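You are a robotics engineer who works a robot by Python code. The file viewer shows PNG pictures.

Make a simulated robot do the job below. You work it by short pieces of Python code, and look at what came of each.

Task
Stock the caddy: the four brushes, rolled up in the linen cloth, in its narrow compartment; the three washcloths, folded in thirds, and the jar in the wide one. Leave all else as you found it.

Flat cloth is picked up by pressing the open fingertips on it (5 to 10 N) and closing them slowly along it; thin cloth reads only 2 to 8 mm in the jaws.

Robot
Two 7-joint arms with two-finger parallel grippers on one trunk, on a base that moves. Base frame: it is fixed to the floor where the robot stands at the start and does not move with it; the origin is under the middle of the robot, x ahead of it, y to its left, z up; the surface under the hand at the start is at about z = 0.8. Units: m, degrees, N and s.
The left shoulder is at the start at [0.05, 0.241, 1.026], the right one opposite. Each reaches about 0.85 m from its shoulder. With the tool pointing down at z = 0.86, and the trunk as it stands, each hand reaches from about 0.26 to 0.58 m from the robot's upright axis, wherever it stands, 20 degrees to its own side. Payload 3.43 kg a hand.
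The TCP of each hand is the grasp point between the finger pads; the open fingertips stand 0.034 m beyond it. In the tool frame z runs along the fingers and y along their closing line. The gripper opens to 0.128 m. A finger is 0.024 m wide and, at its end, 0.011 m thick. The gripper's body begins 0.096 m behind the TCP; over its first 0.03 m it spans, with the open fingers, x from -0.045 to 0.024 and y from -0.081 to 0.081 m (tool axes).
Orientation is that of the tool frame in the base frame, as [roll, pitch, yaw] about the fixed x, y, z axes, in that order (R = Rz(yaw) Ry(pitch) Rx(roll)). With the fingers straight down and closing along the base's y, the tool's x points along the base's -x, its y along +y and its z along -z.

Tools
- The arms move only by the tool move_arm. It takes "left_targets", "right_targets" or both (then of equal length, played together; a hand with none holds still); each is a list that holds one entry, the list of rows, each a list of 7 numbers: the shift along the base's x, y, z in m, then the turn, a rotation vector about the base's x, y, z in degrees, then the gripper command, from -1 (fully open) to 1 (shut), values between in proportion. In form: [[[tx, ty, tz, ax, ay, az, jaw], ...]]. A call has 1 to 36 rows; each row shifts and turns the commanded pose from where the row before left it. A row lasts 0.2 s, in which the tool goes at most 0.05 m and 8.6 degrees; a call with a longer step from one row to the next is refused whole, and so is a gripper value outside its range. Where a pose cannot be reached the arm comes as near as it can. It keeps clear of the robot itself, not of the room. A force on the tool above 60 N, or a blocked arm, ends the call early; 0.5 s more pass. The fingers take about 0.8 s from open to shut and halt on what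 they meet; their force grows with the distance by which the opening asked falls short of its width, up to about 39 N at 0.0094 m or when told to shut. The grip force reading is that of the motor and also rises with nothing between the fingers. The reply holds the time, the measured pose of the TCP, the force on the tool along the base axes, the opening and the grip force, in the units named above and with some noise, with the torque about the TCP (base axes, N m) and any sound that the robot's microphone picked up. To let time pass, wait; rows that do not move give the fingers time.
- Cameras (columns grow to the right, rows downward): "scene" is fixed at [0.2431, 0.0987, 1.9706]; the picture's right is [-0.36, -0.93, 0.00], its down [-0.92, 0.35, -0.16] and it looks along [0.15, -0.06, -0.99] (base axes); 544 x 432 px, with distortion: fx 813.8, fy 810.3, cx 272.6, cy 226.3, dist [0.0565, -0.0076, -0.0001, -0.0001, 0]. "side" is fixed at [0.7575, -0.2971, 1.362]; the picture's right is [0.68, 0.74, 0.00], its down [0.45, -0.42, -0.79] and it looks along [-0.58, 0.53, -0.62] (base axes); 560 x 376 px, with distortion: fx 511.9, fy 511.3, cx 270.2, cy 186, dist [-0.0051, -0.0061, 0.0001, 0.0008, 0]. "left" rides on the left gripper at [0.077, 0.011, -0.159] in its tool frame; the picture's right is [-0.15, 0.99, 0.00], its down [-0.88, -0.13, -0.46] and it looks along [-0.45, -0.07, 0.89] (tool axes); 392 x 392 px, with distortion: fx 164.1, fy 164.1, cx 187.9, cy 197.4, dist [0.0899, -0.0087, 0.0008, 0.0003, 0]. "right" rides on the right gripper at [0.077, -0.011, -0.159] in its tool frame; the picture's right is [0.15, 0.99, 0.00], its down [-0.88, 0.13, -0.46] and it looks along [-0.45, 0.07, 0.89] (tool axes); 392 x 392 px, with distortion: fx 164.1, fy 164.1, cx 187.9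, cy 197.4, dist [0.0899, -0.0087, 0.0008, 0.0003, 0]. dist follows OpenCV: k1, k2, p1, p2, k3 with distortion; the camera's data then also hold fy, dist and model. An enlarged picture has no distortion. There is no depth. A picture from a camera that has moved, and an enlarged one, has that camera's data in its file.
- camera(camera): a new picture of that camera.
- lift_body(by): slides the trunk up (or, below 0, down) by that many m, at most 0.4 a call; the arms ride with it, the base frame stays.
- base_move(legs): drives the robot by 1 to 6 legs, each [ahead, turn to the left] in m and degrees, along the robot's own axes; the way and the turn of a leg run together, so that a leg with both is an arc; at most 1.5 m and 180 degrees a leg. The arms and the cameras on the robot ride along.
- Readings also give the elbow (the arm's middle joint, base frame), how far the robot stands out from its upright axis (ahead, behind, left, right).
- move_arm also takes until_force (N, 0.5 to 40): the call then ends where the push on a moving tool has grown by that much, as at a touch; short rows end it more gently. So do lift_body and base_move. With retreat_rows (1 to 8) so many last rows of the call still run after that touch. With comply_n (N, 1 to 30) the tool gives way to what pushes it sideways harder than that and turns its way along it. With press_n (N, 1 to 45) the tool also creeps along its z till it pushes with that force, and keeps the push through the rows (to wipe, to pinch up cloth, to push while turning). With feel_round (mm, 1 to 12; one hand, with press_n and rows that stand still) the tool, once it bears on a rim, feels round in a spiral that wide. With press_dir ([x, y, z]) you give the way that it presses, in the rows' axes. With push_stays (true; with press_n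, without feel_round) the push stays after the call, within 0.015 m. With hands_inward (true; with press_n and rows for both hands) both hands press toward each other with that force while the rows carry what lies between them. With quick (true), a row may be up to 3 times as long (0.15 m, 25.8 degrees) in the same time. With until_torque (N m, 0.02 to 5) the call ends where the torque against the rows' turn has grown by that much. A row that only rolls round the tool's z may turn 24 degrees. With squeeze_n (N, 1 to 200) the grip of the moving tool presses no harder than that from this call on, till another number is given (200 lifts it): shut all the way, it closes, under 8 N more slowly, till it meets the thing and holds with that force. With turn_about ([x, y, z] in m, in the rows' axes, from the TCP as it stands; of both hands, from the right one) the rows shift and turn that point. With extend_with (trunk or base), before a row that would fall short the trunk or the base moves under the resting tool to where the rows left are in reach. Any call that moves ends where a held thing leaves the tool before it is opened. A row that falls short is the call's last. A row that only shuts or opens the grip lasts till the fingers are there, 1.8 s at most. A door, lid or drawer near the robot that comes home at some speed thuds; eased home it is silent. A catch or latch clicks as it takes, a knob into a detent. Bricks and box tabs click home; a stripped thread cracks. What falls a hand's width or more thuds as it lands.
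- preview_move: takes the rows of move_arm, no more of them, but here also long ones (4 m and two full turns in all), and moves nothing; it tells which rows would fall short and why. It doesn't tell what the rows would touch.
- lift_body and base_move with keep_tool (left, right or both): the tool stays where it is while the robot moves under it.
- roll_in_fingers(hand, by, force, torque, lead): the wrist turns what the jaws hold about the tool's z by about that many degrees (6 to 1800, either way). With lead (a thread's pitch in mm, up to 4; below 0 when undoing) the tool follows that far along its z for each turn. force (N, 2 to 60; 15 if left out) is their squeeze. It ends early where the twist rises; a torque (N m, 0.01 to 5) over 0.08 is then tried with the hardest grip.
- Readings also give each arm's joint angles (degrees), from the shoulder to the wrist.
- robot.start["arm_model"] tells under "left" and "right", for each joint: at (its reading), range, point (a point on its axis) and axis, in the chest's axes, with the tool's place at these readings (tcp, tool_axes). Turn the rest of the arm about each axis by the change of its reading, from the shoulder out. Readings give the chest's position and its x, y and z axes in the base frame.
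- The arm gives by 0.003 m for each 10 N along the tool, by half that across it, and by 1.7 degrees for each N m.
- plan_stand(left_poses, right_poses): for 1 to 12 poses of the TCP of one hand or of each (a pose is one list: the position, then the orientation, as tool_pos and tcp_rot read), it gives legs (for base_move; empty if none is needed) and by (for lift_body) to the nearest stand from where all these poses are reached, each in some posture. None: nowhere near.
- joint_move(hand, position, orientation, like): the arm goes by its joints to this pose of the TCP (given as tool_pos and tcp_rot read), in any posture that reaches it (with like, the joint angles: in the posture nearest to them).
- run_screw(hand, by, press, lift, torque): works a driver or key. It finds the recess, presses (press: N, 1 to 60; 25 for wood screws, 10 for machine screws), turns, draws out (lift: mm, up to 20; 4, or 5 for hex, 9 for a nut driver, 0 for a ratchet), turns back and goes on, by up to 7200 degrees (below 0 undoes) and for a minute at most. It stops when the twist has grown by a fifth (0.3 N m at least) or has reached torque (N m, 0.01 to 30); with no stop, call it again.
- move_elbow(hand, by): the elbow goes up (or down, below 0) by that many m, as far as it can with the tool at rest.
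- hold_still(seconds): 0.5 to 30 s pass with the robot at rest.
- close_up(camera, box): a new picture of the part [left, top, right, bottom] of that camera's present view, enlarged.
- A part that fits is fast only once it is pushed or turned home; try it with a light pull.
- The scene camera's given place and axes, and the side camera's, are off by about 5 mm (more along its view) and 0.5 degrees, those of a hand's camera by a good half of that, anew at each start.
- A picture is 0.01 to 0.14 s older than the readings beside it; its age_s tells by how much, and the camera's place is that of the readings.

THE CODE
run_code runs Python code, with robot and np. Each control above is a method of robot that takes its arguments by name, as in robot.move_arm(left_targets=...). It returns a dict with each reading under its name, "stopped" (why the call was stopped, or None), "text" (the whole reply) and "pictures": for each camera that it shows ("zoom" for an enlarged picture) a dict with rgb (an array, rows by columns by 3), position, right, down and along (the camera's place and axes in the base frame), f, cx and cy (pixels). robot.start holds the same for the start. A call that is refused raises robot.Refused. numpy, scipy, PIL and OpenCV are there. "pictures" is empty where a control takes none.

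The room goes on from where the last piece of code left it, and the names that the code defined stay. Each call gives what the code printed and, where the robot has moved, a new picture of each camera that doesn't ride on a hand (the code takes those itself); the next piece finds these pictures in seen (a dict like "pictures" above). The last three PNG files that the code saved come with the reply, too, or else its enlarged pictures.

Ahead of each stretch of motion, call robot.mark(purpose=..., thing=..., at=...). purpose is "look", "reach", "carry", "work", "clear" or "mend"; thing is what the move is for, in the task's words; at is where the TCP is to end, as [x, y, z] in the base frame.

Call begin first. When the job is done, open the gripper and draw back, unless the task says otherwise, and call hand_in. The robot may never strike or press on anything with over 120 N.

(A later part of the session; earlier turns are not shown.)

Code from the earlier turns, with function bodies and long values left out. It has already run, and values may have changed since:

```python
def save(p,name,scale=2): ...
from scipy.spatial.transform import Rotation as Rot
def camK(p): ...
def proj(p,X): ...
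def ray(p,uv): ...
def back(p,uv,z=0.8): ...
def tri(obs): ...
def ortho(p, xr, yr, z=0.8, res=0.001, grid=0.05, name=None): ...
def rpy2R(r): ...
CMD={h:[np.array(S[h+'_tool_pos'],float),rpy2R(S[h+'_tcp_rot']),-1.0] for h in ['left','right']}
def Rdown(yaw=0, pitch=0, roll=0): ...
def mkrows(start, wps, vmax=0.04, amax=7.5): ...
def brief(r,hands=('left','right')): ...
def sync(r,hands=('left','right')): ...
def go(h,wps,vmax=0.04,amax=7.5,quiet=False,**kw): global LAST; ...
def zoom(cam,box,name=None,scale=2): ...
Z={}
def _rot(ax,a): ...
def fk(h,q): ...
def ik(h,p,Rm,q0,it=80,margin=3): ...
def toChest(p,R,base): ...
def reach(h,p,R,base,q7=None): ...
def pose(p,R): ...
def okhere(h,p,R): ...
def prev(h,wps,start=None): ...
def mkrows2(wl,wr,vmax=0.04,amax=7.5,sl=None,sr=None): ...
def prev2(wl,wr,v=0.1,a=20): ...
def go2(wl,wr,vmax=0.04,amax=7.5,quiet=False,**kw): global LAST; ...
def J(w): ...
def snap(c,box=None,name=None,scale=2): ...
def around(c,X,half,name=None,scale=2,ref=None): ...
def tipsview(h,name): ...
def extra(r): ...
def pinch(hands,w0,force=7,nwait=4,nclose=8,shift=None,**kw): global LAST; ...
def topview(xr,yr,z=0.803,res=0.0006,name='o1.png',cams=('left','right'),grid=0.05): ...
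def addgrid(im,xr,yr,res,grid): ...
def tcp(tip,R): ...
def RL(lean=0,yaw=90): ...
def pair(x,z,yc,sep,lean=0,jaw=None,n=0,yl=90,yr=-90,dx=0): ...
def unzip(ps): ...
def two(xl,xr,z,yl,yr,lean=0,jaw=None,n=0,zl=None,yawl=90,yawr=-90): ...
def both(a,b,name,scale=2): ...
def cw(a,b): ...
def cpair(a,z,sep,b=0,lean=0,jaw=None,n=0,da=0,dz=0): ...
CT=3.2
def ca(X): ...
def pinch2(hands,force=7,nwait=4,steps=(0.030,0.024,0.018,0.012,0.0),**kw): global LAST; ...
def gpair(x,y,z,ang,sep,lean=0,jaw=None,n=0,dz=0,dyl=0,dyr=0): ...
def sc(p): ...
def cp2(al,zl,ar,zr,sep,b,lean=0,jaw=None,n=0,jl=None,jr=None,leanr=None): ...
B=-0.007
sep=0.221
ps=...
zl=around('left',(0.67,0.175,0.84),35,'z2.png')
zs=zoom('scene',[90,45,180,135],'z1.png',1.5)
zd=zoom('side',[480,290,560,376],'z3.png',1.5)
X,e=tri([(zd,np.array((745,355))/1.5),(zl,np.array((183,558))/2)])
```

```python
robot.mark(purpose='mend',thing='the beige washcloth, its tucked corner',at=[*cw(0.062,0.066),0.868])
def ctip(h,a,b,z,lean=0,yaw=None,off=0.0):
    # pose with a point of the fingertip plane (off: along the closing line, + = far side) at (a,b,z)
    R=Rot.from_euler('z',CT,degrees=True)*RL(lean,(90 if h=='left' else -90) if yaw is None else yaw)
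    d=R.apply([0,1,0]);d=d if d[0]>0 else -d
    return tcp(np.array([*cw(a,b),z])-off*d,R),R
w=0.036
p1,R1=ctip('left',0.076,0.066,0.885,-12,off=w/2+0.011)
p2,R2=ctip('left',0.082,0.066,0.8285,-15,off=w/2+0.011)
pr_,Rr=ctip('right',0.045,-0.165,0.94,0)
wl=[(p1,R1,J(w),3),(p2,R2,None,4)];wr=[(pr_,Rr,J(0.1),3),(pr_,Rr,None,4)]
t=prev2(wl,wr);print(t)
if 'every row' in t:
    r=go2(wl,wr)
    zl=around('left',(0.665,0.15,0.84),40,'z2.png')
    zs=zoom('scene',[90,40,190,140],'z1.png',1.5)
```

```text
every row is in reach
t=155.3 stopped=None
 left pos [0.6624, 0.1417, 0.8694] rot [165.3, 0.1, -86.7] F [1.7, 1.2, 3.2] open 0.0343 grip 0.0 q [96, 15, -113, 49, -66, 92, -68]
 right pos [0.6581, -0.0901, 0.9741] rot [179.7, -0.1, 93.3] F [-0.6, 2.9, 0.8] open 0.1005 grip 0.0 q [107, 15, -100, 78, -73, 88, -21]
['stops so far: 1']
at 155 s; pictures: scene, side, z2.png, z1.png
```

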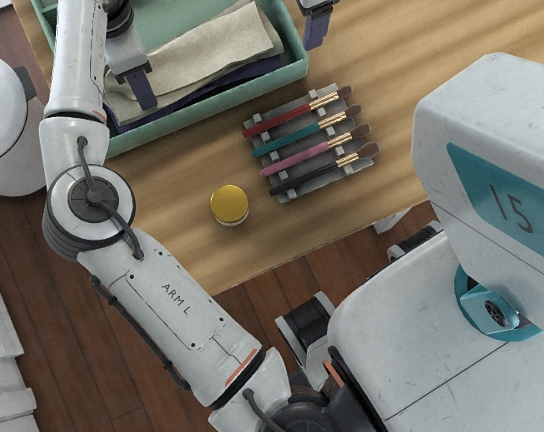

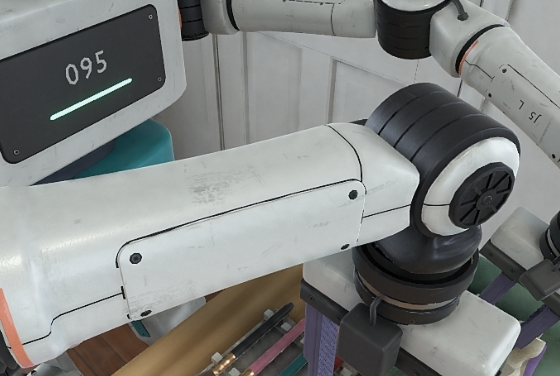

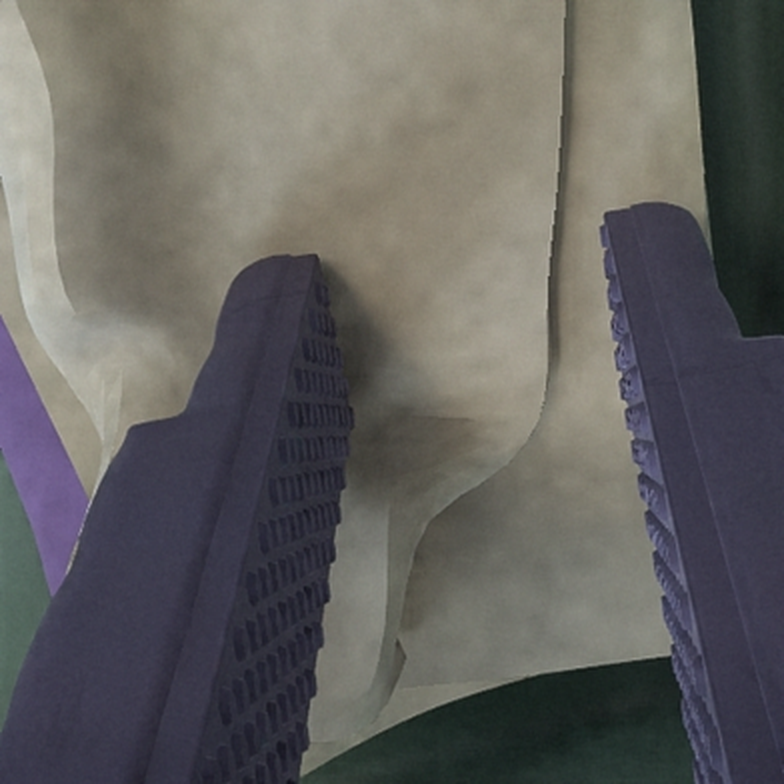

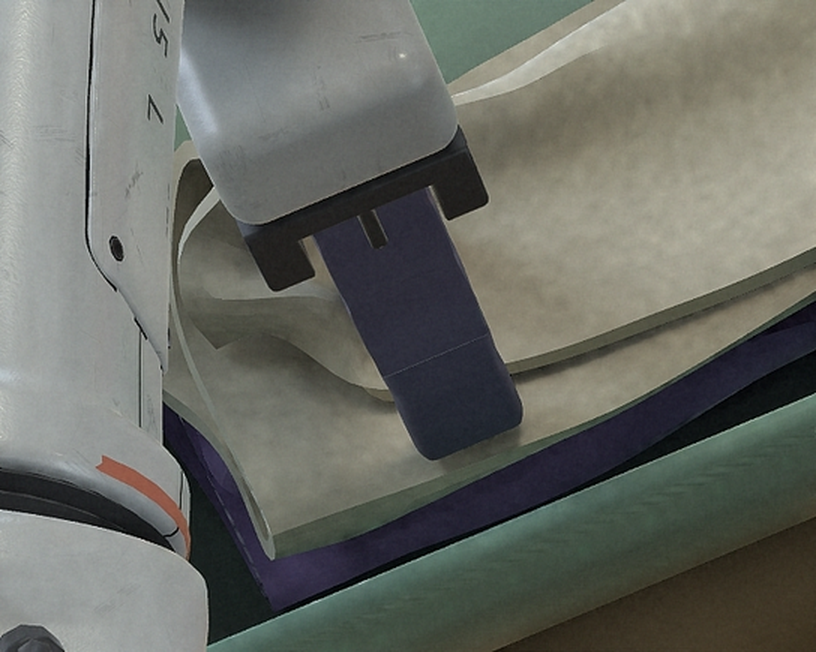

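```python
wps=[]
for w in (0.028,0.020,0.012,0.004):
    p,R=ctip('left',0.081,0.066,0.8275,-15,off=w/2+0.011);wps.append((p,R,J(w) if w>0.005 else 1.0,2))
r=go('left',wps+[(None,None,1.0,2)],squeeze_n=12)
zl0=around('left',(0.675,0.15,0.84),40)
p,R=ctip('left',0.060,0.066,0.866,-5)
r=go('left',[(p,R,1.0,4)])
zl=around('left',(0.665,0.15,0.85),40)
both(zl0,zl,'z2.png',1.7)
zs=zoom('scene',[90,40,190,140],'z1.png',1.5)
```

```text
t=157.9 stopped=None
 left pos [0.6777, 0.142, 0.8649] rot [165.2, -0.2, -86.6] F [3.2, 0.6, 3.9] open 0.0027 grip 33.6 q [94, 11, -112, 40, -66, 93, -72]
t=159.1 stopped=None
 left pos [0.6635, 0.1418, 0.8996] rot [174.9, -0.2, -86.8] F [1.0, -0.5, -0.5] open 0.0029 grip 12.0 q [104, 23, -114, 66, -68, 83, -60]
at 159 s; pictures: scene, side, z2.png, z1.png
```

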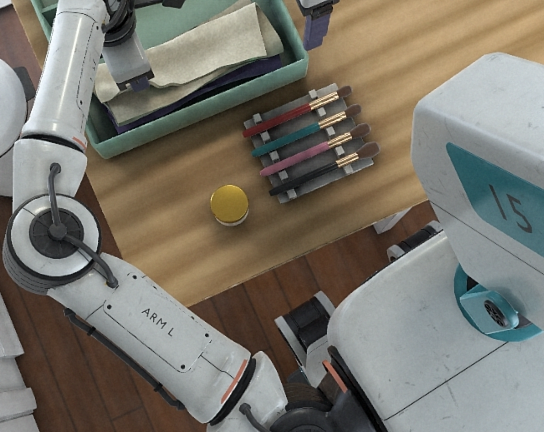

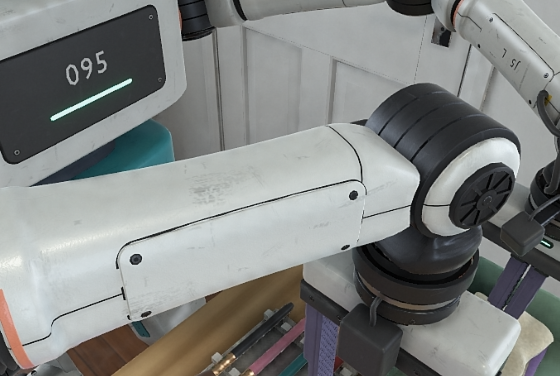

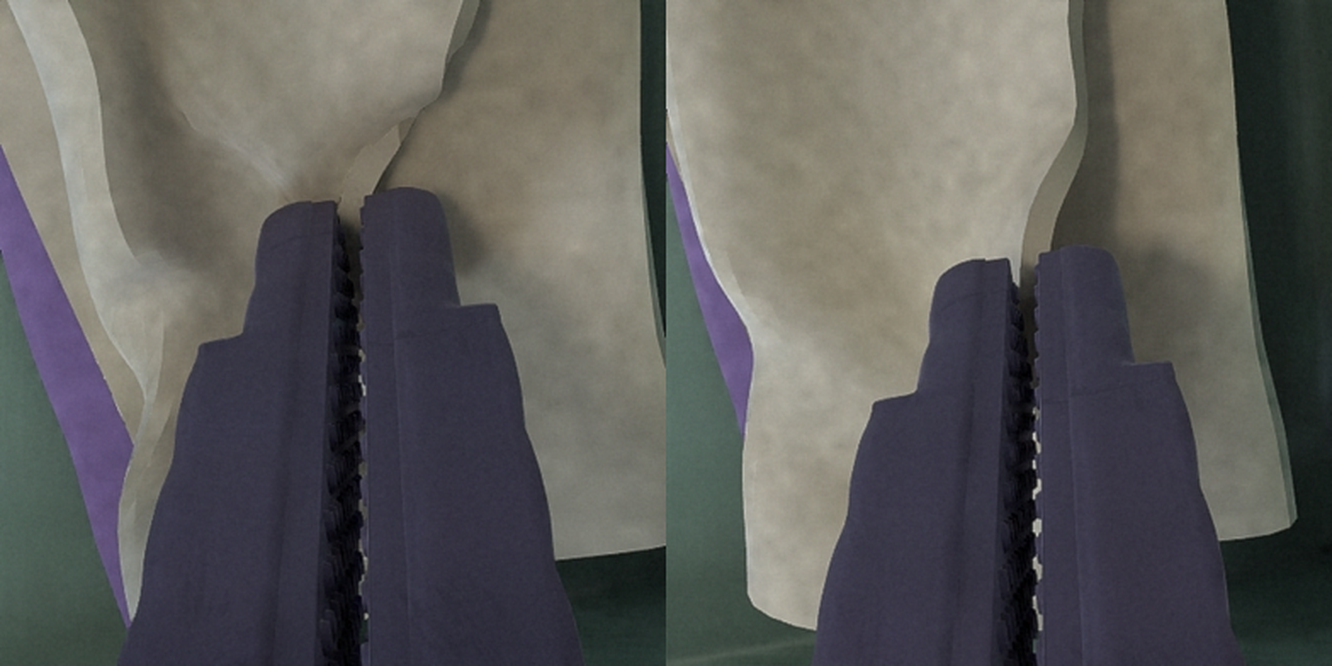

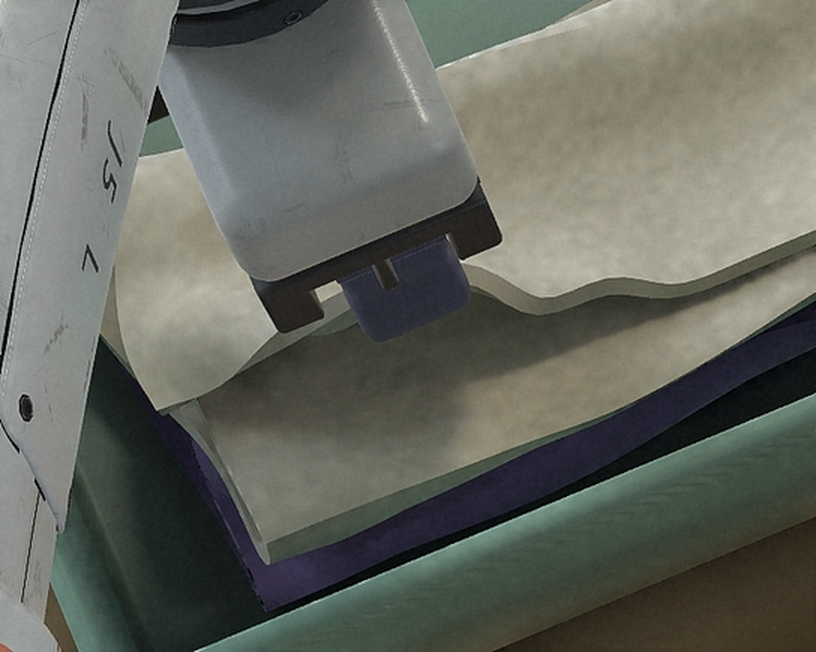

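```python
wps=[(*ctip('left',0.044,0.066,0.868,0),1.0,2),(*ctip('left',0.031,0.065,0.860,4),1.0,2),(*ctip('left',0.033,0.063,0.851,5),1.0,2)]
r=go('left',wps)
robot.mark(purpose='clear',thing='the beige washcloth',at=[*cw(0.03,0.06),0.97])
wps=[(*ctip('left',0.031,0.063,0.851,5),J(0.016),2),(*ctip('left',0.025,0.063,0.865,4),J(0.016),1),(*ctip('left',0.03,0.07,0.94,0),J(0.016),2)]
r=go('left',wps)
zs=zoom('scene',[50,0,290,160],'z1.png',2)
topview((0.56,0.80),(-0.14,0.28),z=0.845,res=0.0007)
```

```text
t=160.8 stopped=None
 left pos [0.6303, 0.137, 0.885] rot [-174.8, -0.2, -86.9] F [1.1, -0.2, -0.6] open 0.0025 grip 10.5 q [107, 34, -116, 91, -79, 70, -46]
t=162.2 stopped=None
 left pos [0.6299, 0.144, 0.9746] rot [179.8, 0.0, -86.8] F [0.1, -1.4, -0.5] open 0.0165 grip 0.0 q [115, 31, -113, 82, -68, 84, -53]
at 162 s; pictures: scene, side, z1.png, o1.png
```

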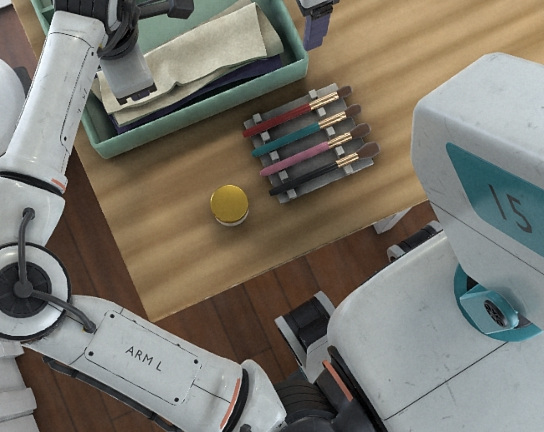

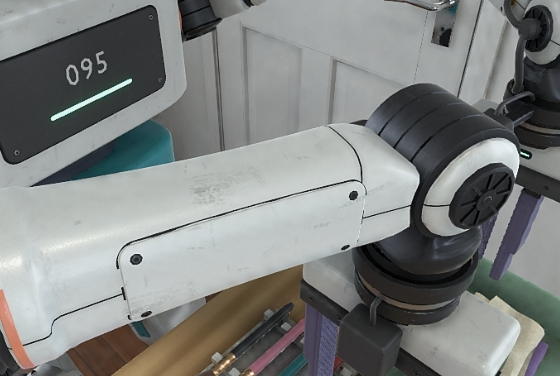

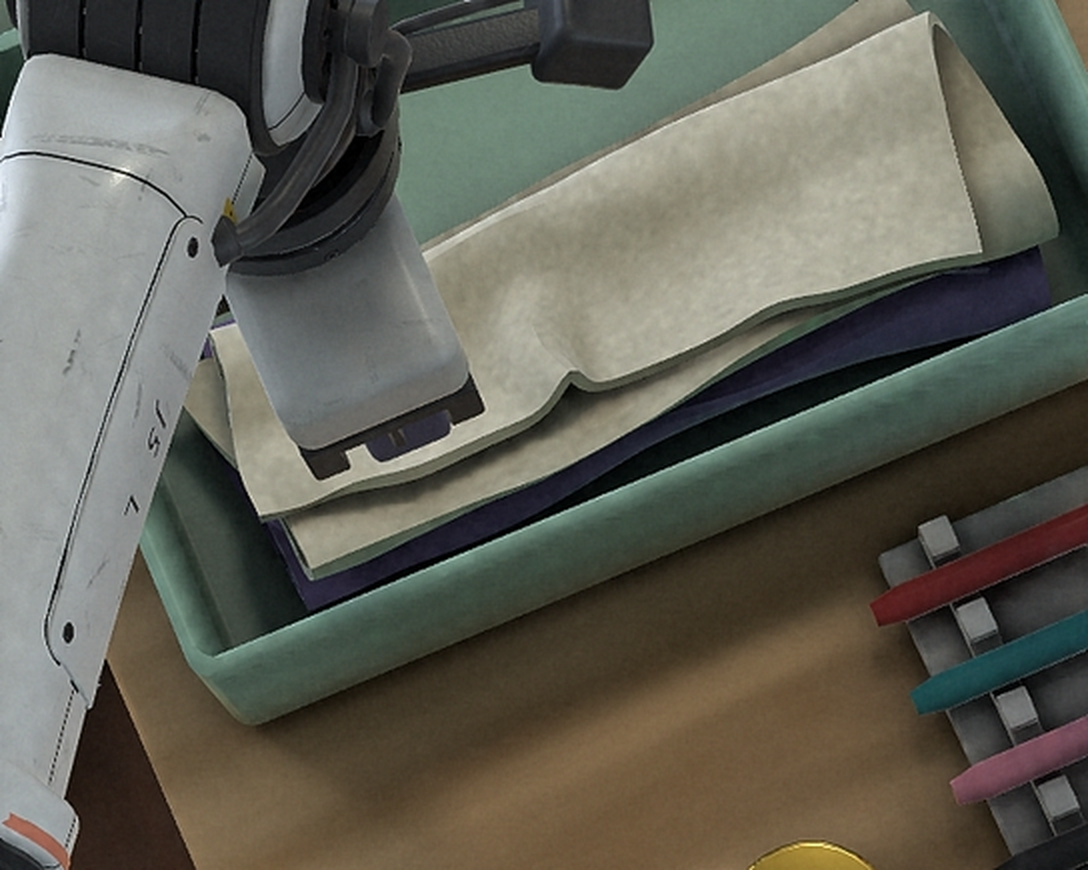

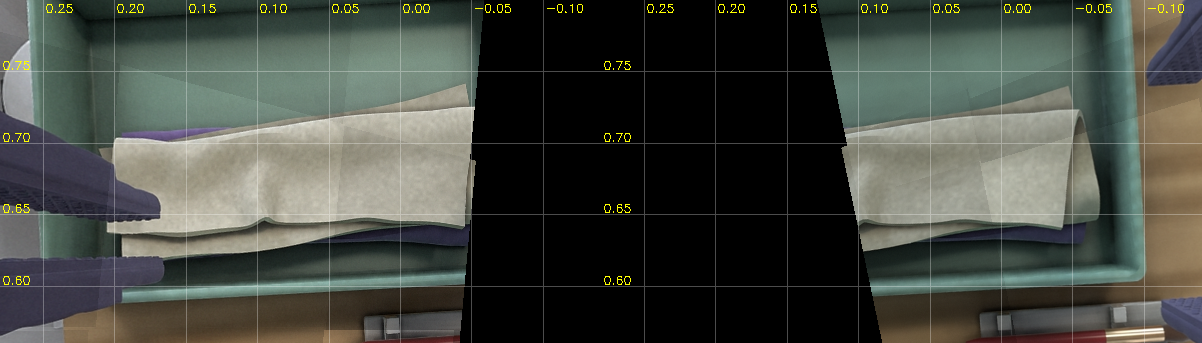

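```python
from scipy.interpolate import CubicSpline
def trailer(pts,th0,Lt=0.2,n=200):
    pts=np.array(pts);t=np.r_[0,np.cumsum(np.linalg.norm(np.diff(pts,axis=0),axis=1))]
    cs=CubicSpline(t,pts,bc_type='natural');tt=np.linspace(0,t[-1],n);H=cs(tt)
    T=H[0]+Lt*np.array([np.cos(np.radians(th0)),np.sin(np.radians(th0))]);A=[]
    for h in H:
        d=T-h;d/=np.linalg.norm(d);T=h+Lt*d;A.append(np.degrees(np.arctan2(d[1],d[0])))
    return H,np.array(A)
H,A=trailer([(0.768,-0.478),(0.725,-0.385),(0.655,-0.315),(0.56,-0.293),(0.438,-0.315)],1.5)
for i in list(range(0,200,20))+[199]:
    a=np.radians(A[i]);c=H[i]+np.array([np.cos(a),np.sin(a)])*-0.02+np.array([-np.sin(a),np.cos(a)])*0.13
    print(H[i].round(3),round(A[i],1),'near-left corner',c.round(3))
idx=np.linspace(0,199,21).astype(int)[1:]
for y0 in (0,-180):
    wps=[((0.768,-0.478,0.90),Rdown(y0+1.5),-1),((0.768,-0.478,0.838),None,-1)]+[((*H[i],0.838),Rdown(y0+A[i]),-1) for i in idx]
    print(y0,prev('right',wps))
```

```text
[ 0.768 -0.478] 1.5 near-left corner [ 0.745 -0.349]
[ 0.752 -0.438] -9.4 near-left corner [ 0.754 -0.307]
[ 0.734 -0.4  ] -18.7 near-left corner [ 0.757 -0.271]
[ 0.71  -0.364] -25.6 near-left corner [ 0.749 -0.238]
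[ 0.681 -0.333] -29.6 near-left corner [ 0.728 -0.21 ]
[ 0.645 -0.31 ] -30.1 near-left corner [ 0.693 -0.187]
[ 0.604 -0.297] -27.7 near-left corner [ 0.647 -0.173]
[ 0.561 -0.293] -23.4 near-left corner [ 0.595 -0.166]
[ 0.519 -0.296] -18.2 near-left corner [ 0.541 -0.167]
[ 0.477 -0.305] -12.7 near-left corner [ 0.486 -0.174]
[ 0.438 -0.315] -7.9 near-left corner [ 0.436 -0.183]
0 right hand would fall short: row 24, 25 (row 24: joint 4 at its end (1 is at the shoulder); short by 0.004 m and 0.0 degrees; the last pose is in reach with the trunk moved by 0.1 m; with extend_with the robot looks for a place from which the rows are in reach)
-180 right hand would fall short: row 24, 25 (row 24: joint 4 at its end (1 is at the shoulder); short by 0.004 m and 0.0 degrees; the last pose is in reach with the trunk moved by 0.1 m; with extend_with the robot looks for a place from which the rows are in reach)
at 162 s; pictures: scene, side
```

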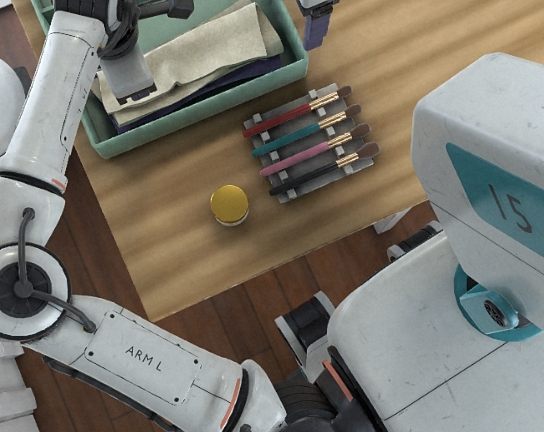

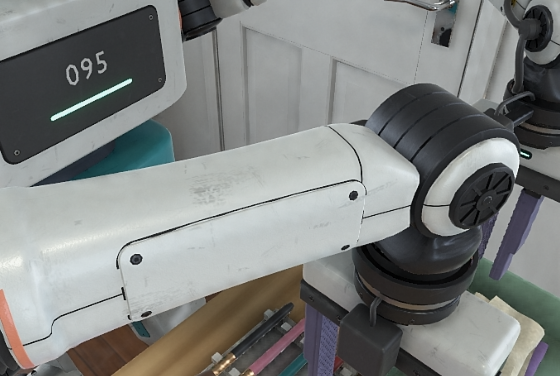

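```python
robot.mark(purpose='reach',thing='the linen cloth',at=[0.768,-0.478,0.836])
r=robot.base_move(legs=[[0,-14.5]]);sync(r);LAST=r;extra(r);print(r['robot x, y, heading'])
w0=[((0.764,-0.478,0.885),Rdown(-178.5),-1)]
wps=w0+[((0.767,-0.478,0.836),None,-1)]+[((*H[i],0.836),Rdown(-180+A[i]),-1) for i in idx]
t=prev('right',wps);print(t)
if 'every row' in t:
    r=go('right',w0)
    topview((0.68,0.98),(-0.68,-0.28),z=0.801,cams=('right',),res=0.0005)
```

```text
[0.1558, -0.1427, -2.9]
every row is in reach
t=166.2 stopped=None
 right pos [0.7626, -0.4781, 0.885] rot [-179.7, 0.0, 1.2] F [-0.7, 1.8, -0.1] open 0.1281 grip 0.0 q [96, 28, -107, 45, -76, 83, 12]
at 166 s; pictures: scene, side, o1.png
```

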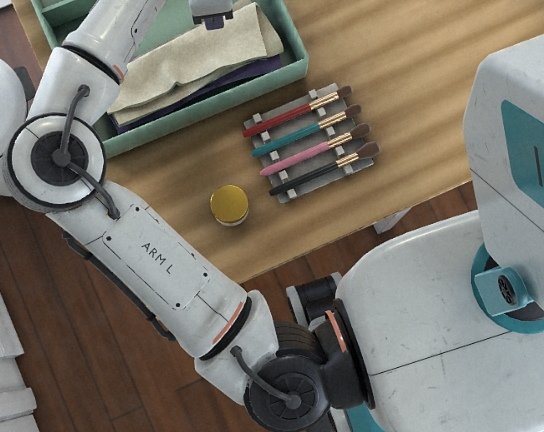

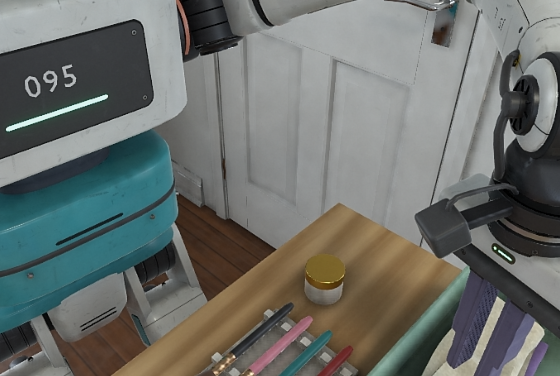

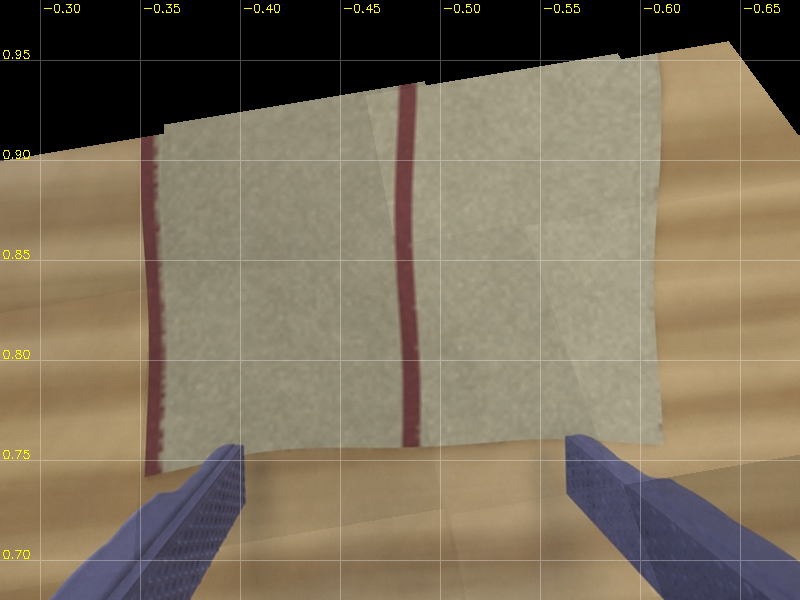

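```python
H,A=trailer([(0.772,-0.480),(0.728,-0.387),(0.657,-0.316),(0.56,-0.294),(0.438,-0.316)],2.0)
r=go('right',[((0.772,-0.480,0.85),Rdown(-178),-1,1),((0.772,-0.480,0.838),None,-1,2)])
robot.mark(purpose='work',thing='the linen cloth, slid to the front',at=[0.438,-0.316,0.836])
idx=np.linspace(0,199,25).astype(int)[1:]
z=CMD['right'][0][2]
wps=[(None,None,-1,4)]+[((*H[i],z),Rdown(-180+A[i]),-1) for i in idx]
r=go('right',wps,press_n=6);extra(r)
p=snap('right',name='right.png',scale=2)
```

```text
t=167.2 stopped=None
 right pos [0.7713, -0.4801, 0.8381] rot [-179.7, 0.0, 1.7] F [0.6, 3.3, 0.0] open 0.1281 grip 0.0 q [90, 24, -107, 38, -76, 80, 8]
t=173.2 stopped=None
 right pos [0.4387, -0.3152, 0.8353] rot [-180.0, -0.3, -7.7] F [0.5, 3.1, 5.9] open 0.1279 grip 0.0 q [100, 44, -114, 137, -98, 73, 97]
at 173 s; pictures: scene, side, right.png
```

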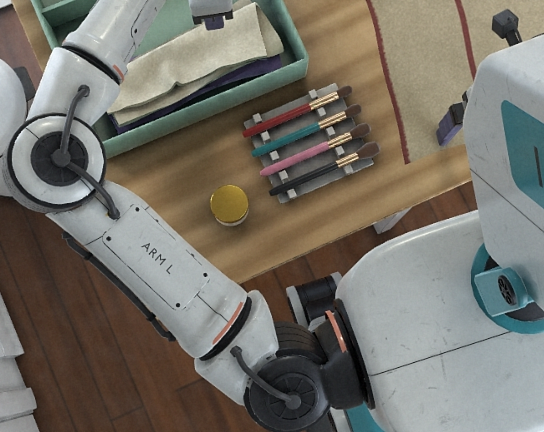

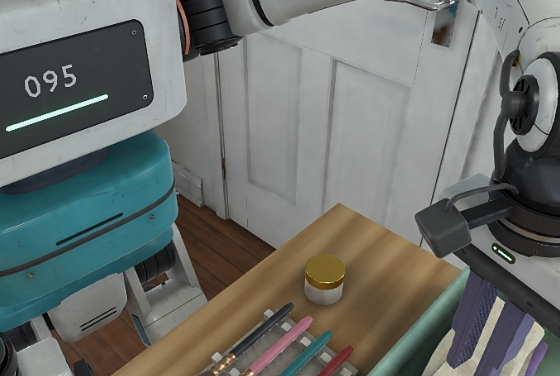

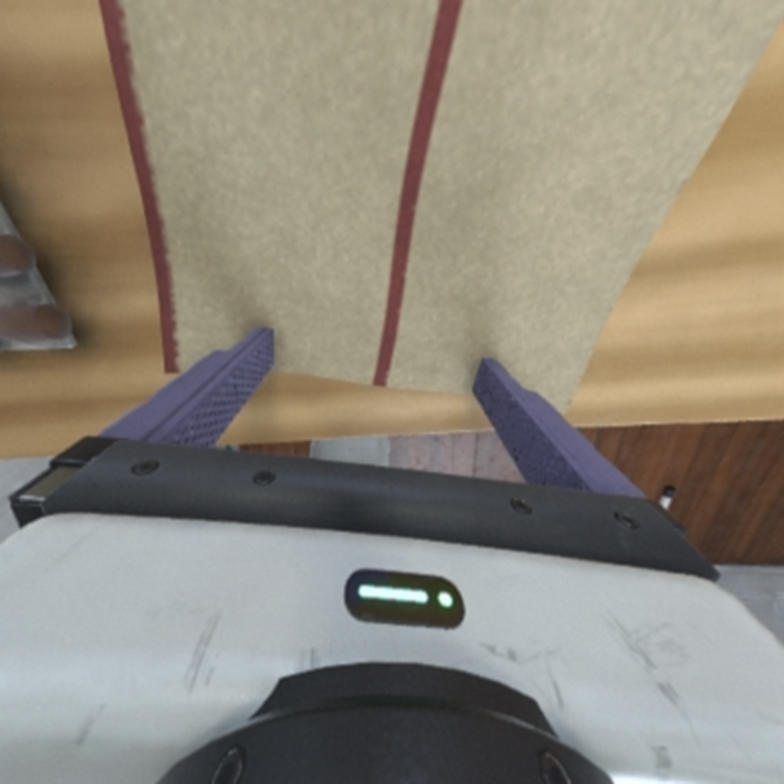

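```python
save(Z['brush_l'],'z1.png',2.5)
Z['brush_d']=zoom('side',[190,280,380,376],'z2.png',2)
Z['brush_s']=zoom('scene',[225,65,400,215],'z3.png',2)
```

```text
at 173 s; pictures: z1.png, z2.png, z3.png
```

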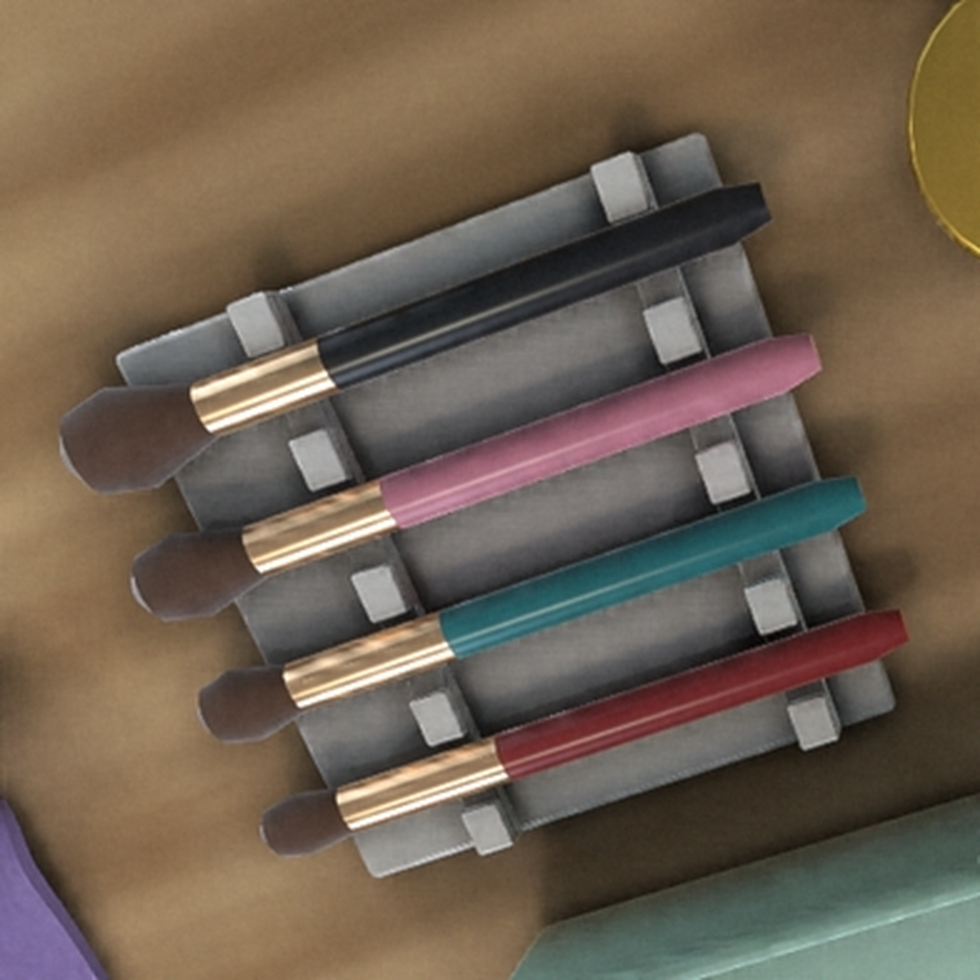

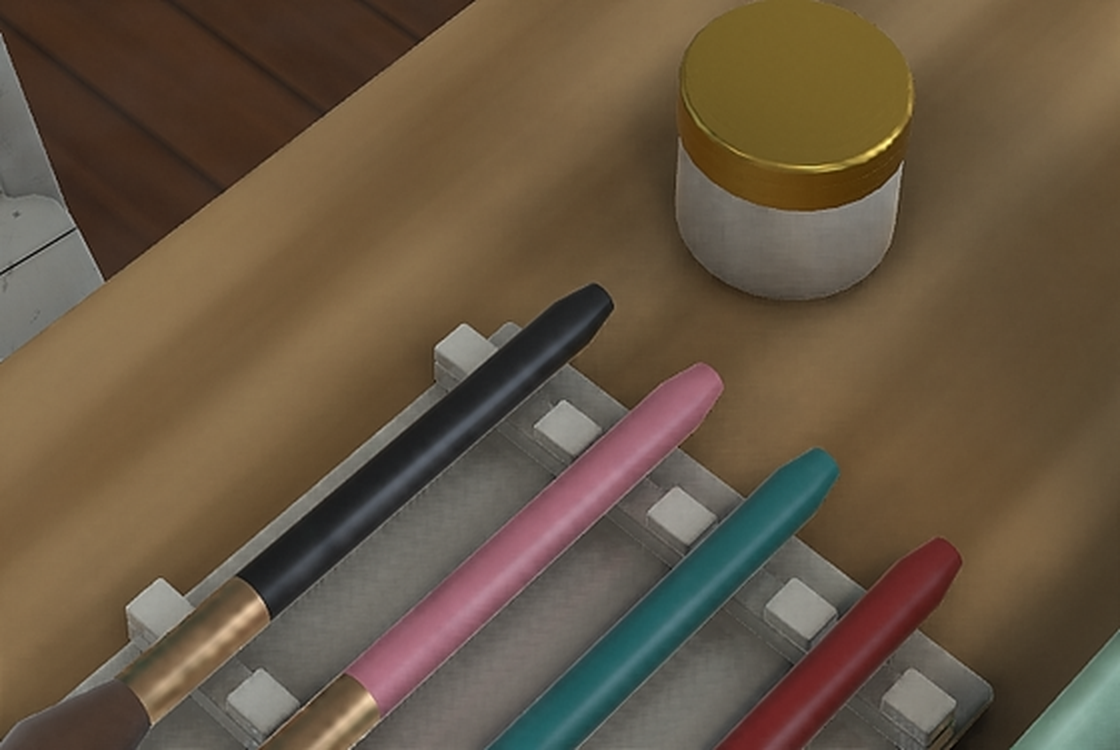

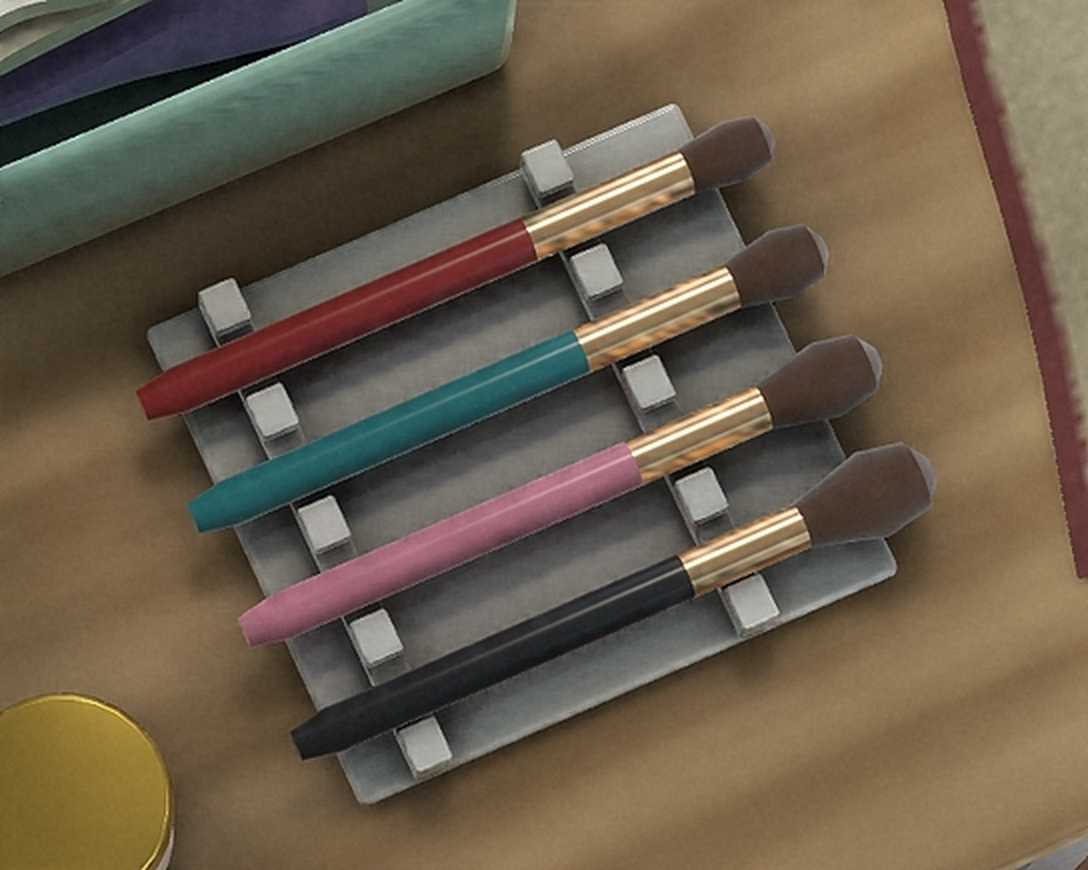

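```python
bl,bs,bd=Z['brush_l'],sc(Z['brush_s']),Z['brush_d']
obs={'black':dict(tail=((767,201),(297,745),(603,293)),head=((60,442),(935,478),None)),
'pink':dict(tail=((817,352),(245,631),(712,374)),head=((132,586),(880,365),None)),
'teal':dict(tail=((861,495),(194,516),(828,458)),head=((199,713),(828,251),None)),
'red':dict(tail=((905,626),(142,405),(951,548)),head=((261,831),(773,139),None))}
for k,o in obs.items():
    t=o['tail'];X,e=tri([(bl,np.array(t[0])/2.5),(bd,np.array(t[2])/2)])
    print(k,'tail',X.round(4),np.round(e,4))
for z in (0.825,):
    for k,o in obs.items():
        print(k,z,back(bl,np.array([o['tail'][0],o['head'][0]])/2.5,z).round(4).tolist(),back(bs,np.array([o['tail'][1],o['head'][1]])/2,z).round(4).tolist())
print('base corner',tri([(bl,np.array((893,706))/2.5),(bd,np.array((993,695))/2)]))
print('peg',tri([(bl,np.array((815,724))/2.5),(bd,np.array((920,700))/2)]),tri([(bl,np.array((620,187))/2.5),(bd,np.array((465,350))/2)]))
print('dia',np.linalg.norm(np.diff(back(bl,np.array([(320,340),(334,388)])/2.5,0.825),axis=0)),'heads',[round(float(np.linalg.norm(np.diff(back(bl,np.array(q)/2.5,0.825),axis=0))),4) for q in [[(98,388),(128,491)],[(160,536),(186,617)],[(226,672),(248,741)],[(287,797),(305,853)]]])
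```

```text
black tail [0.454  0.0236 0.8178] [0.0008 0.0008]
pink tail [0.4861 0.0258 0.8175] [0.0009 0.0009]
teal tail [0.5185 0.0275 0.8185] [0.0007 0.0007]
red tail [0.5507 0.0299 0.8181] [0.0006 0.0006]
black 0.825 [[0.455, 0.0247, 0.825], [0.4619, -0.1486, 0.825]] [[0.4514, 0.0282, 0.825], [0.4577, -0.145, 0.825]]
pink 0.825 [[0.4866, 0.0269, 0.825], [0.4954, -0.147, 0.825]] [[0.483, 0.0299, 0.825], [0.4897, -0.1431, 0.825]]
teal 0.825 [[0.5185, 0.0284, 0.825], [0.5273, -0.1447, 0.825]] [[0.515, 0.0313, 0.825], [0.5218, -0.1421, 0.825]]
red 0.825 [[0.55, 0.0307, 0.825], [0.5589, -0.1424, 0.825]] [[0.5464, 0.0333, 0.825], [0.554, -0.1401, 0.825]]
base corner (array([0.572576  , 0.02020325, 0.79994235]), [0.0006813569970663476, 0.0006813569970662818])
peg (array([5.68609633e-01, 6.60391663e-04, 8.14583806e-01]), [0.0012387899470635802, 0.0012387899470635046]) (array([ 0.44278872, -0.00805047,  0.81414976]), [0.001212115898778319, 0.001212115898778353])
dia 0.010080628962276504 heads [0.0223, 0.0188, 0.0171, 0.0148]
at 173 s; pictures: none, as the robot has not moved
```

```python
robot.mark(purpose='reach',thing='the red brush',at=[0.5545,-0.057,0.848])
pl=CMD['left'][0].copy()
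wl=[(pl+[0,0.02,0.01],None,None,2),((0.63,0.16,1.0),Rdown(88),J(0.034),4)]
wr=[((0.445,-0.315,0.875),Rdown(-186),J(0.1),2),((0.55,-0.27,0.97),Rdown(-150),J(0.05),4)]
t=prev2(wl+[(None,None,None)],wr+[((0.5545,-0.057,0.89),Rdown(-87.2),J(0.02))]);print(t)
r=go2(wl,wr)
topview((0.38,0.80),(-0.54,-0.14),z=0.801,cams=('right',),res=0.0005,name='o2.png')
r=go('right',[((0.5545,-0.10,0.92),Rdown(-100),J(0.02)),((0.5545,-0.057,0.89),Rdown(-87.2),J(0.02),2)])
zr=around('right',(0.52,-0.04,0.82),75,'z1.png')
ortho(zr,(0.43,0.59),(-0.17,0.05),z=0.82,res=0.00025,grid=0.02,name='o1.png')
```

```text
every row is in reach
t=175.1 stopped=None
 left pos [0.6301, 0.1596, 1.0] rot [-180.0, -0.1, -92.2] F [1.2, -0.6, -0.1] open 0.0345 grip 0.0 q [124, 56, -117, 97, -71, 91, -53]
 right pos [0.549, -0.2712, 0.9676] rot [-179.8, 0.4, 29.8] F [-1.4, 1.6, -0.5] open 0.0497 grip 0.1 q [110, 33, -99, 109, -73, 86, 42]
['stops so far: 1']
t=177.4 stopped=None
 right pos [0.553, -0.0585, 0.8871] rot [-179.8, 0.2, 92.7] F [-1.0, 1.4, 0.7] open 0.0196 grip 0.1 q [97, -6, -99, 81, -82, 82, -10]
at 177 s; pictures: scene, side, o2.png, z1.png, o1.png
```

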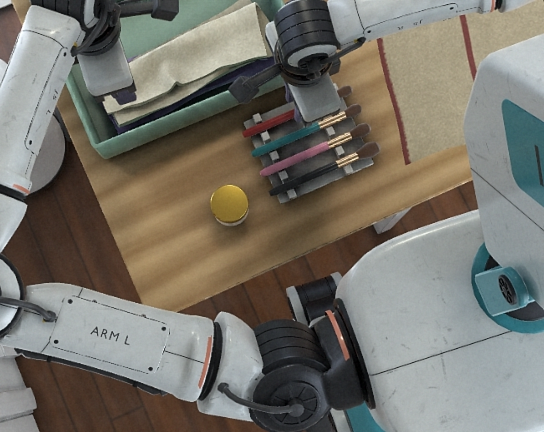

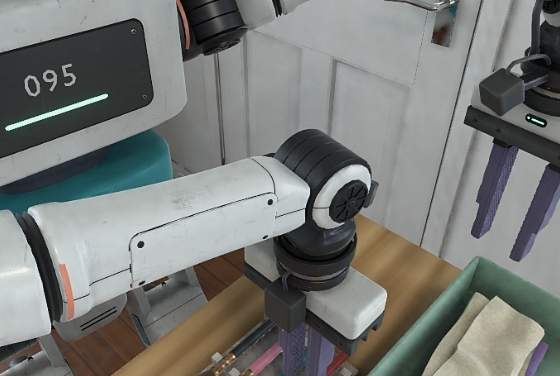

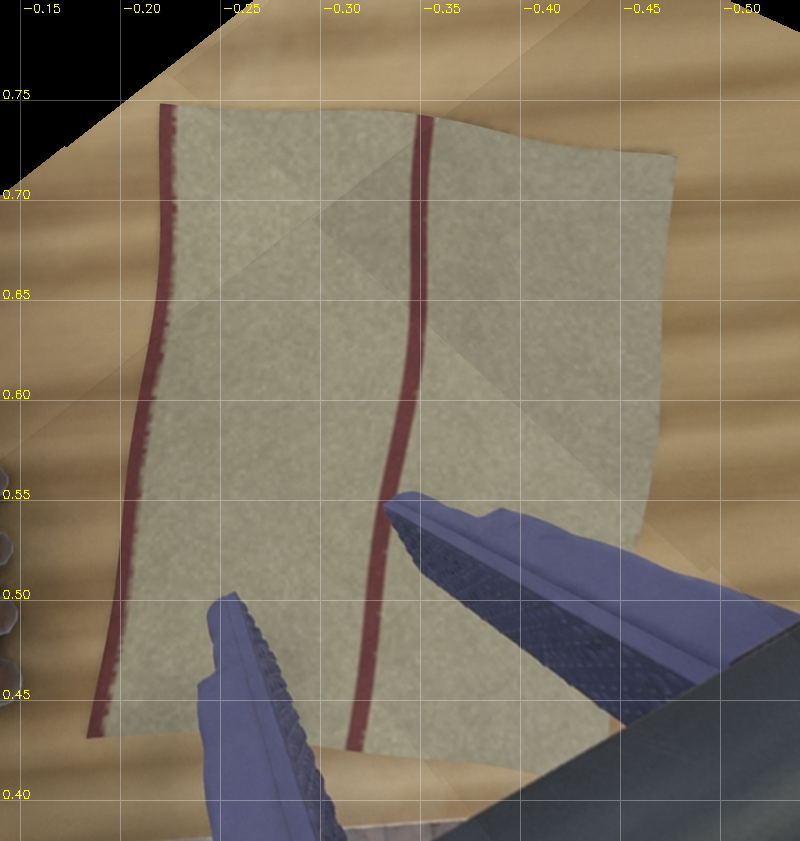

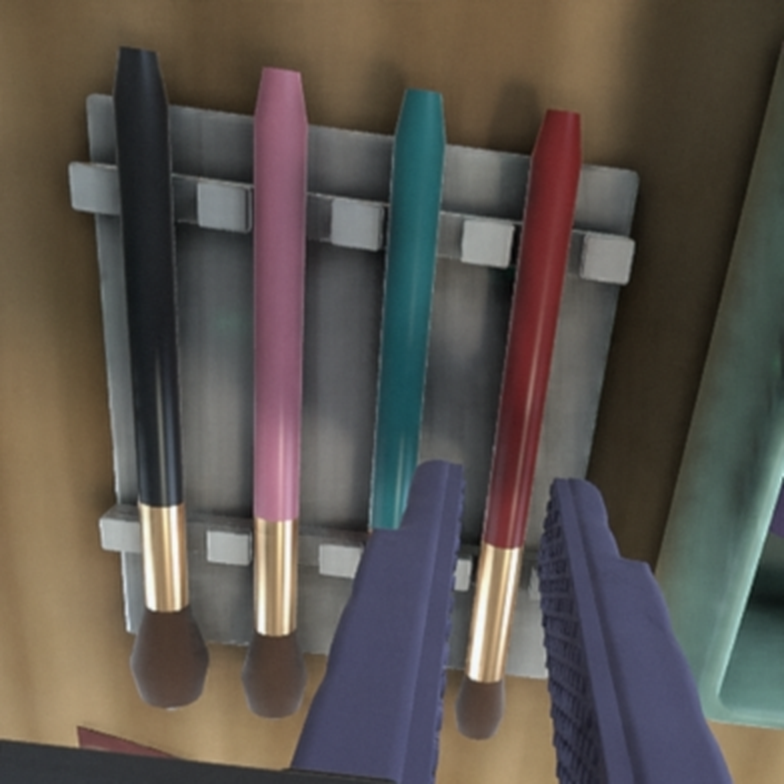

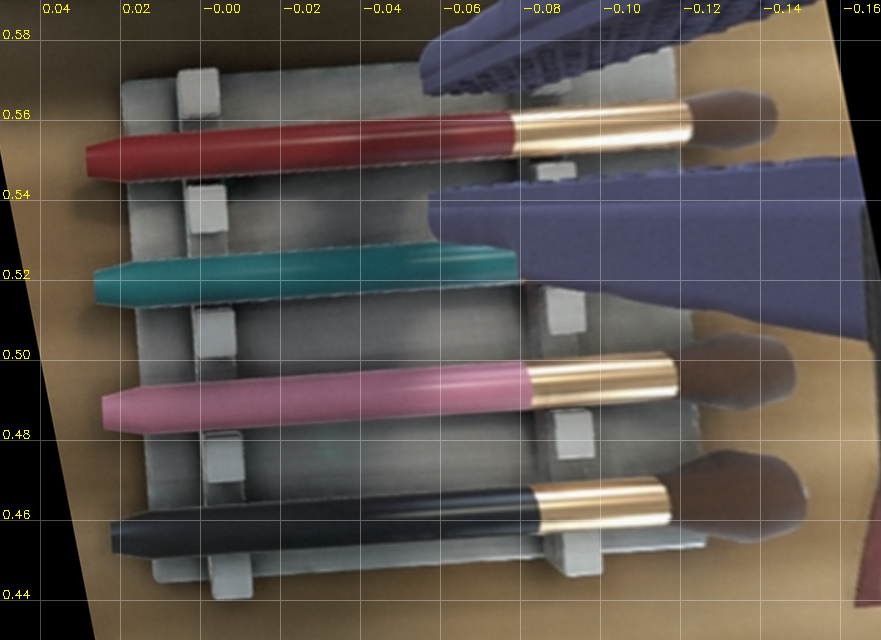

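```python
LO=np.array([0.736,-0.349]);LT=-5.8
def lw(d,b):
    c,s=np.cos(np.radians(LT)),np.sin(np.radians(LT));return np.array([LO[0]-d*c-b*s,LO[1]-d*s+b*c])
BR={'red':(0.5555,-0.058),'teal':(0.5237,-0.060),'pink':(0.4925,-0.062),'black':(0.461,-0.0645)}
YB=-86.7
def pick(k):
    x,y=BR[k]
    r=go('right',[((x,y,0.862),Rdown(YB),J(0.02),1),((x,y,0.847),None,J(0.02),2),(None,None,J(0.02),1),(None,None,1.0,3)],squeeze_n=15)
    return r
r=pick('red')
robot.mark(purpose='carry',thing='the red brush, onto the linen cloth',at=[*lw(0.045,-0.008),0.837])
q=lw(0.045,-0.008)
r=go('right',[((0.5555,-0.06,0.885),None,1,2),((0.60,-0.19,0.905),Rdown(-91),1),((*q,0.875),Rdown(-90+LT),1),((*q,0.8372),None,1,3)])
zr=around('right',(*q,0.805),75,'z1.png')
```

```text
t=179.5 stopped=None
 right pos [0.5541, -0.0592, 0.8442] rot [-179.8, 0.2, 93.2] F [-0.8, 0.7, 0.3] open 0.0114 grip 13.2 q [93, -6, -102, 80, -85, 78, -10]
t=182.7 stopped=None
 right pos [0.6888, -0.353, 0.8353] rot [-179.9, 0.4, 84.4] F [-0.6, 2.5, 1.8] open 0.0114 grip 12.9 q [92, 30, -104, 77, -86, 78, -41]
at 183 s; pictures: scene, side, z1.png
```

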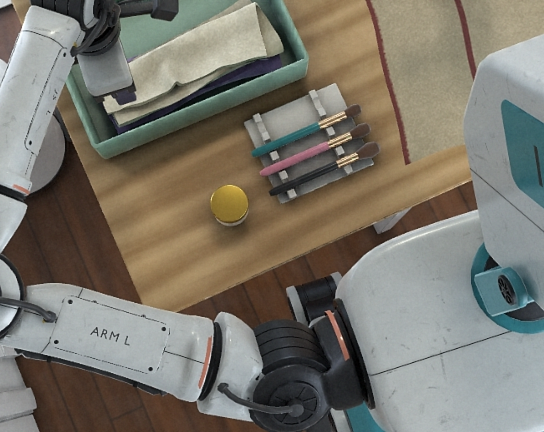

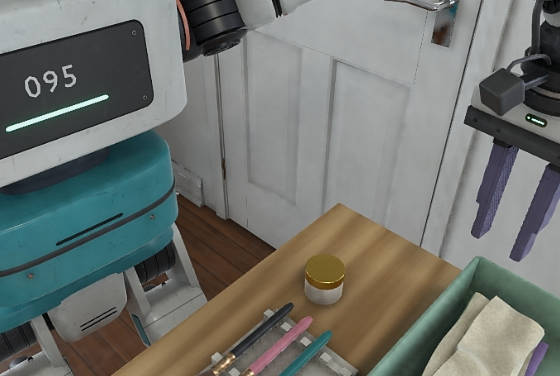

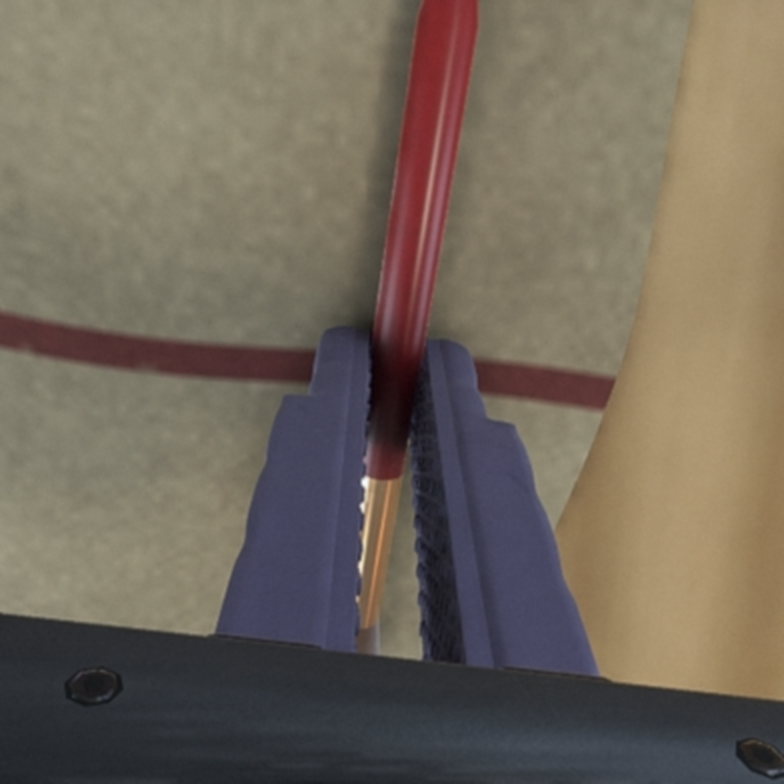

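```python
sync(r,['right'])
robot.mark(purpose='reach',thing='the teal brush',at=[*BR['teal'],0.846])
c=CMD['right'][0].copy();x,y=BR['teal']
r=go('right',[(c+[0,0,0.002],None,J(0.017),1),(None,None,J(0.017),1),(c+[0,0,0.04],None,J(0.017),2)],quiet=True)
topview((0.62,0.77),(-0.50,-0.20),z=0.807,cams=('right',),res=0.0004,name='o1.png')
r=go('right',[((0.59,-0.18,0.905),Rdown(-90),J(0.02)),((x,y,0.885),Rdown(YB),J(0.02))]);sync(r,['right'])
def pick(k):
    x,y=BR[k]
    return go('right',[((x,y,0.862),Rdown(YB),J(0.02),1),((x,y,0.846),None,J(0.02),2),(None,None,J(0.02),1),(None,None,1.0,2)],squeeze_n=15)
r=pick('teal')
```

```text
t=186.4 stopped=None
 right pos [0.5231, -0.0602, 0.8841] rot [179.8, -0.2, 93.0] F [0.5, -0.6, 0.1] open 0.0195 grip 0.1 q [97, -4, -98, 89, -83, 81, -4]
t=188.4 stopped=None
 right pos [0.5244, -0.0603, 0.8458] rot [-179.9, 0.0, 93.4] F [-0.9, 0.2, -0.2] open 0.0114 grip 13.7 q [94, -5, -103, 87, -85, 77, -4]
at 188 s; pictures: scene, side, o1.png
```

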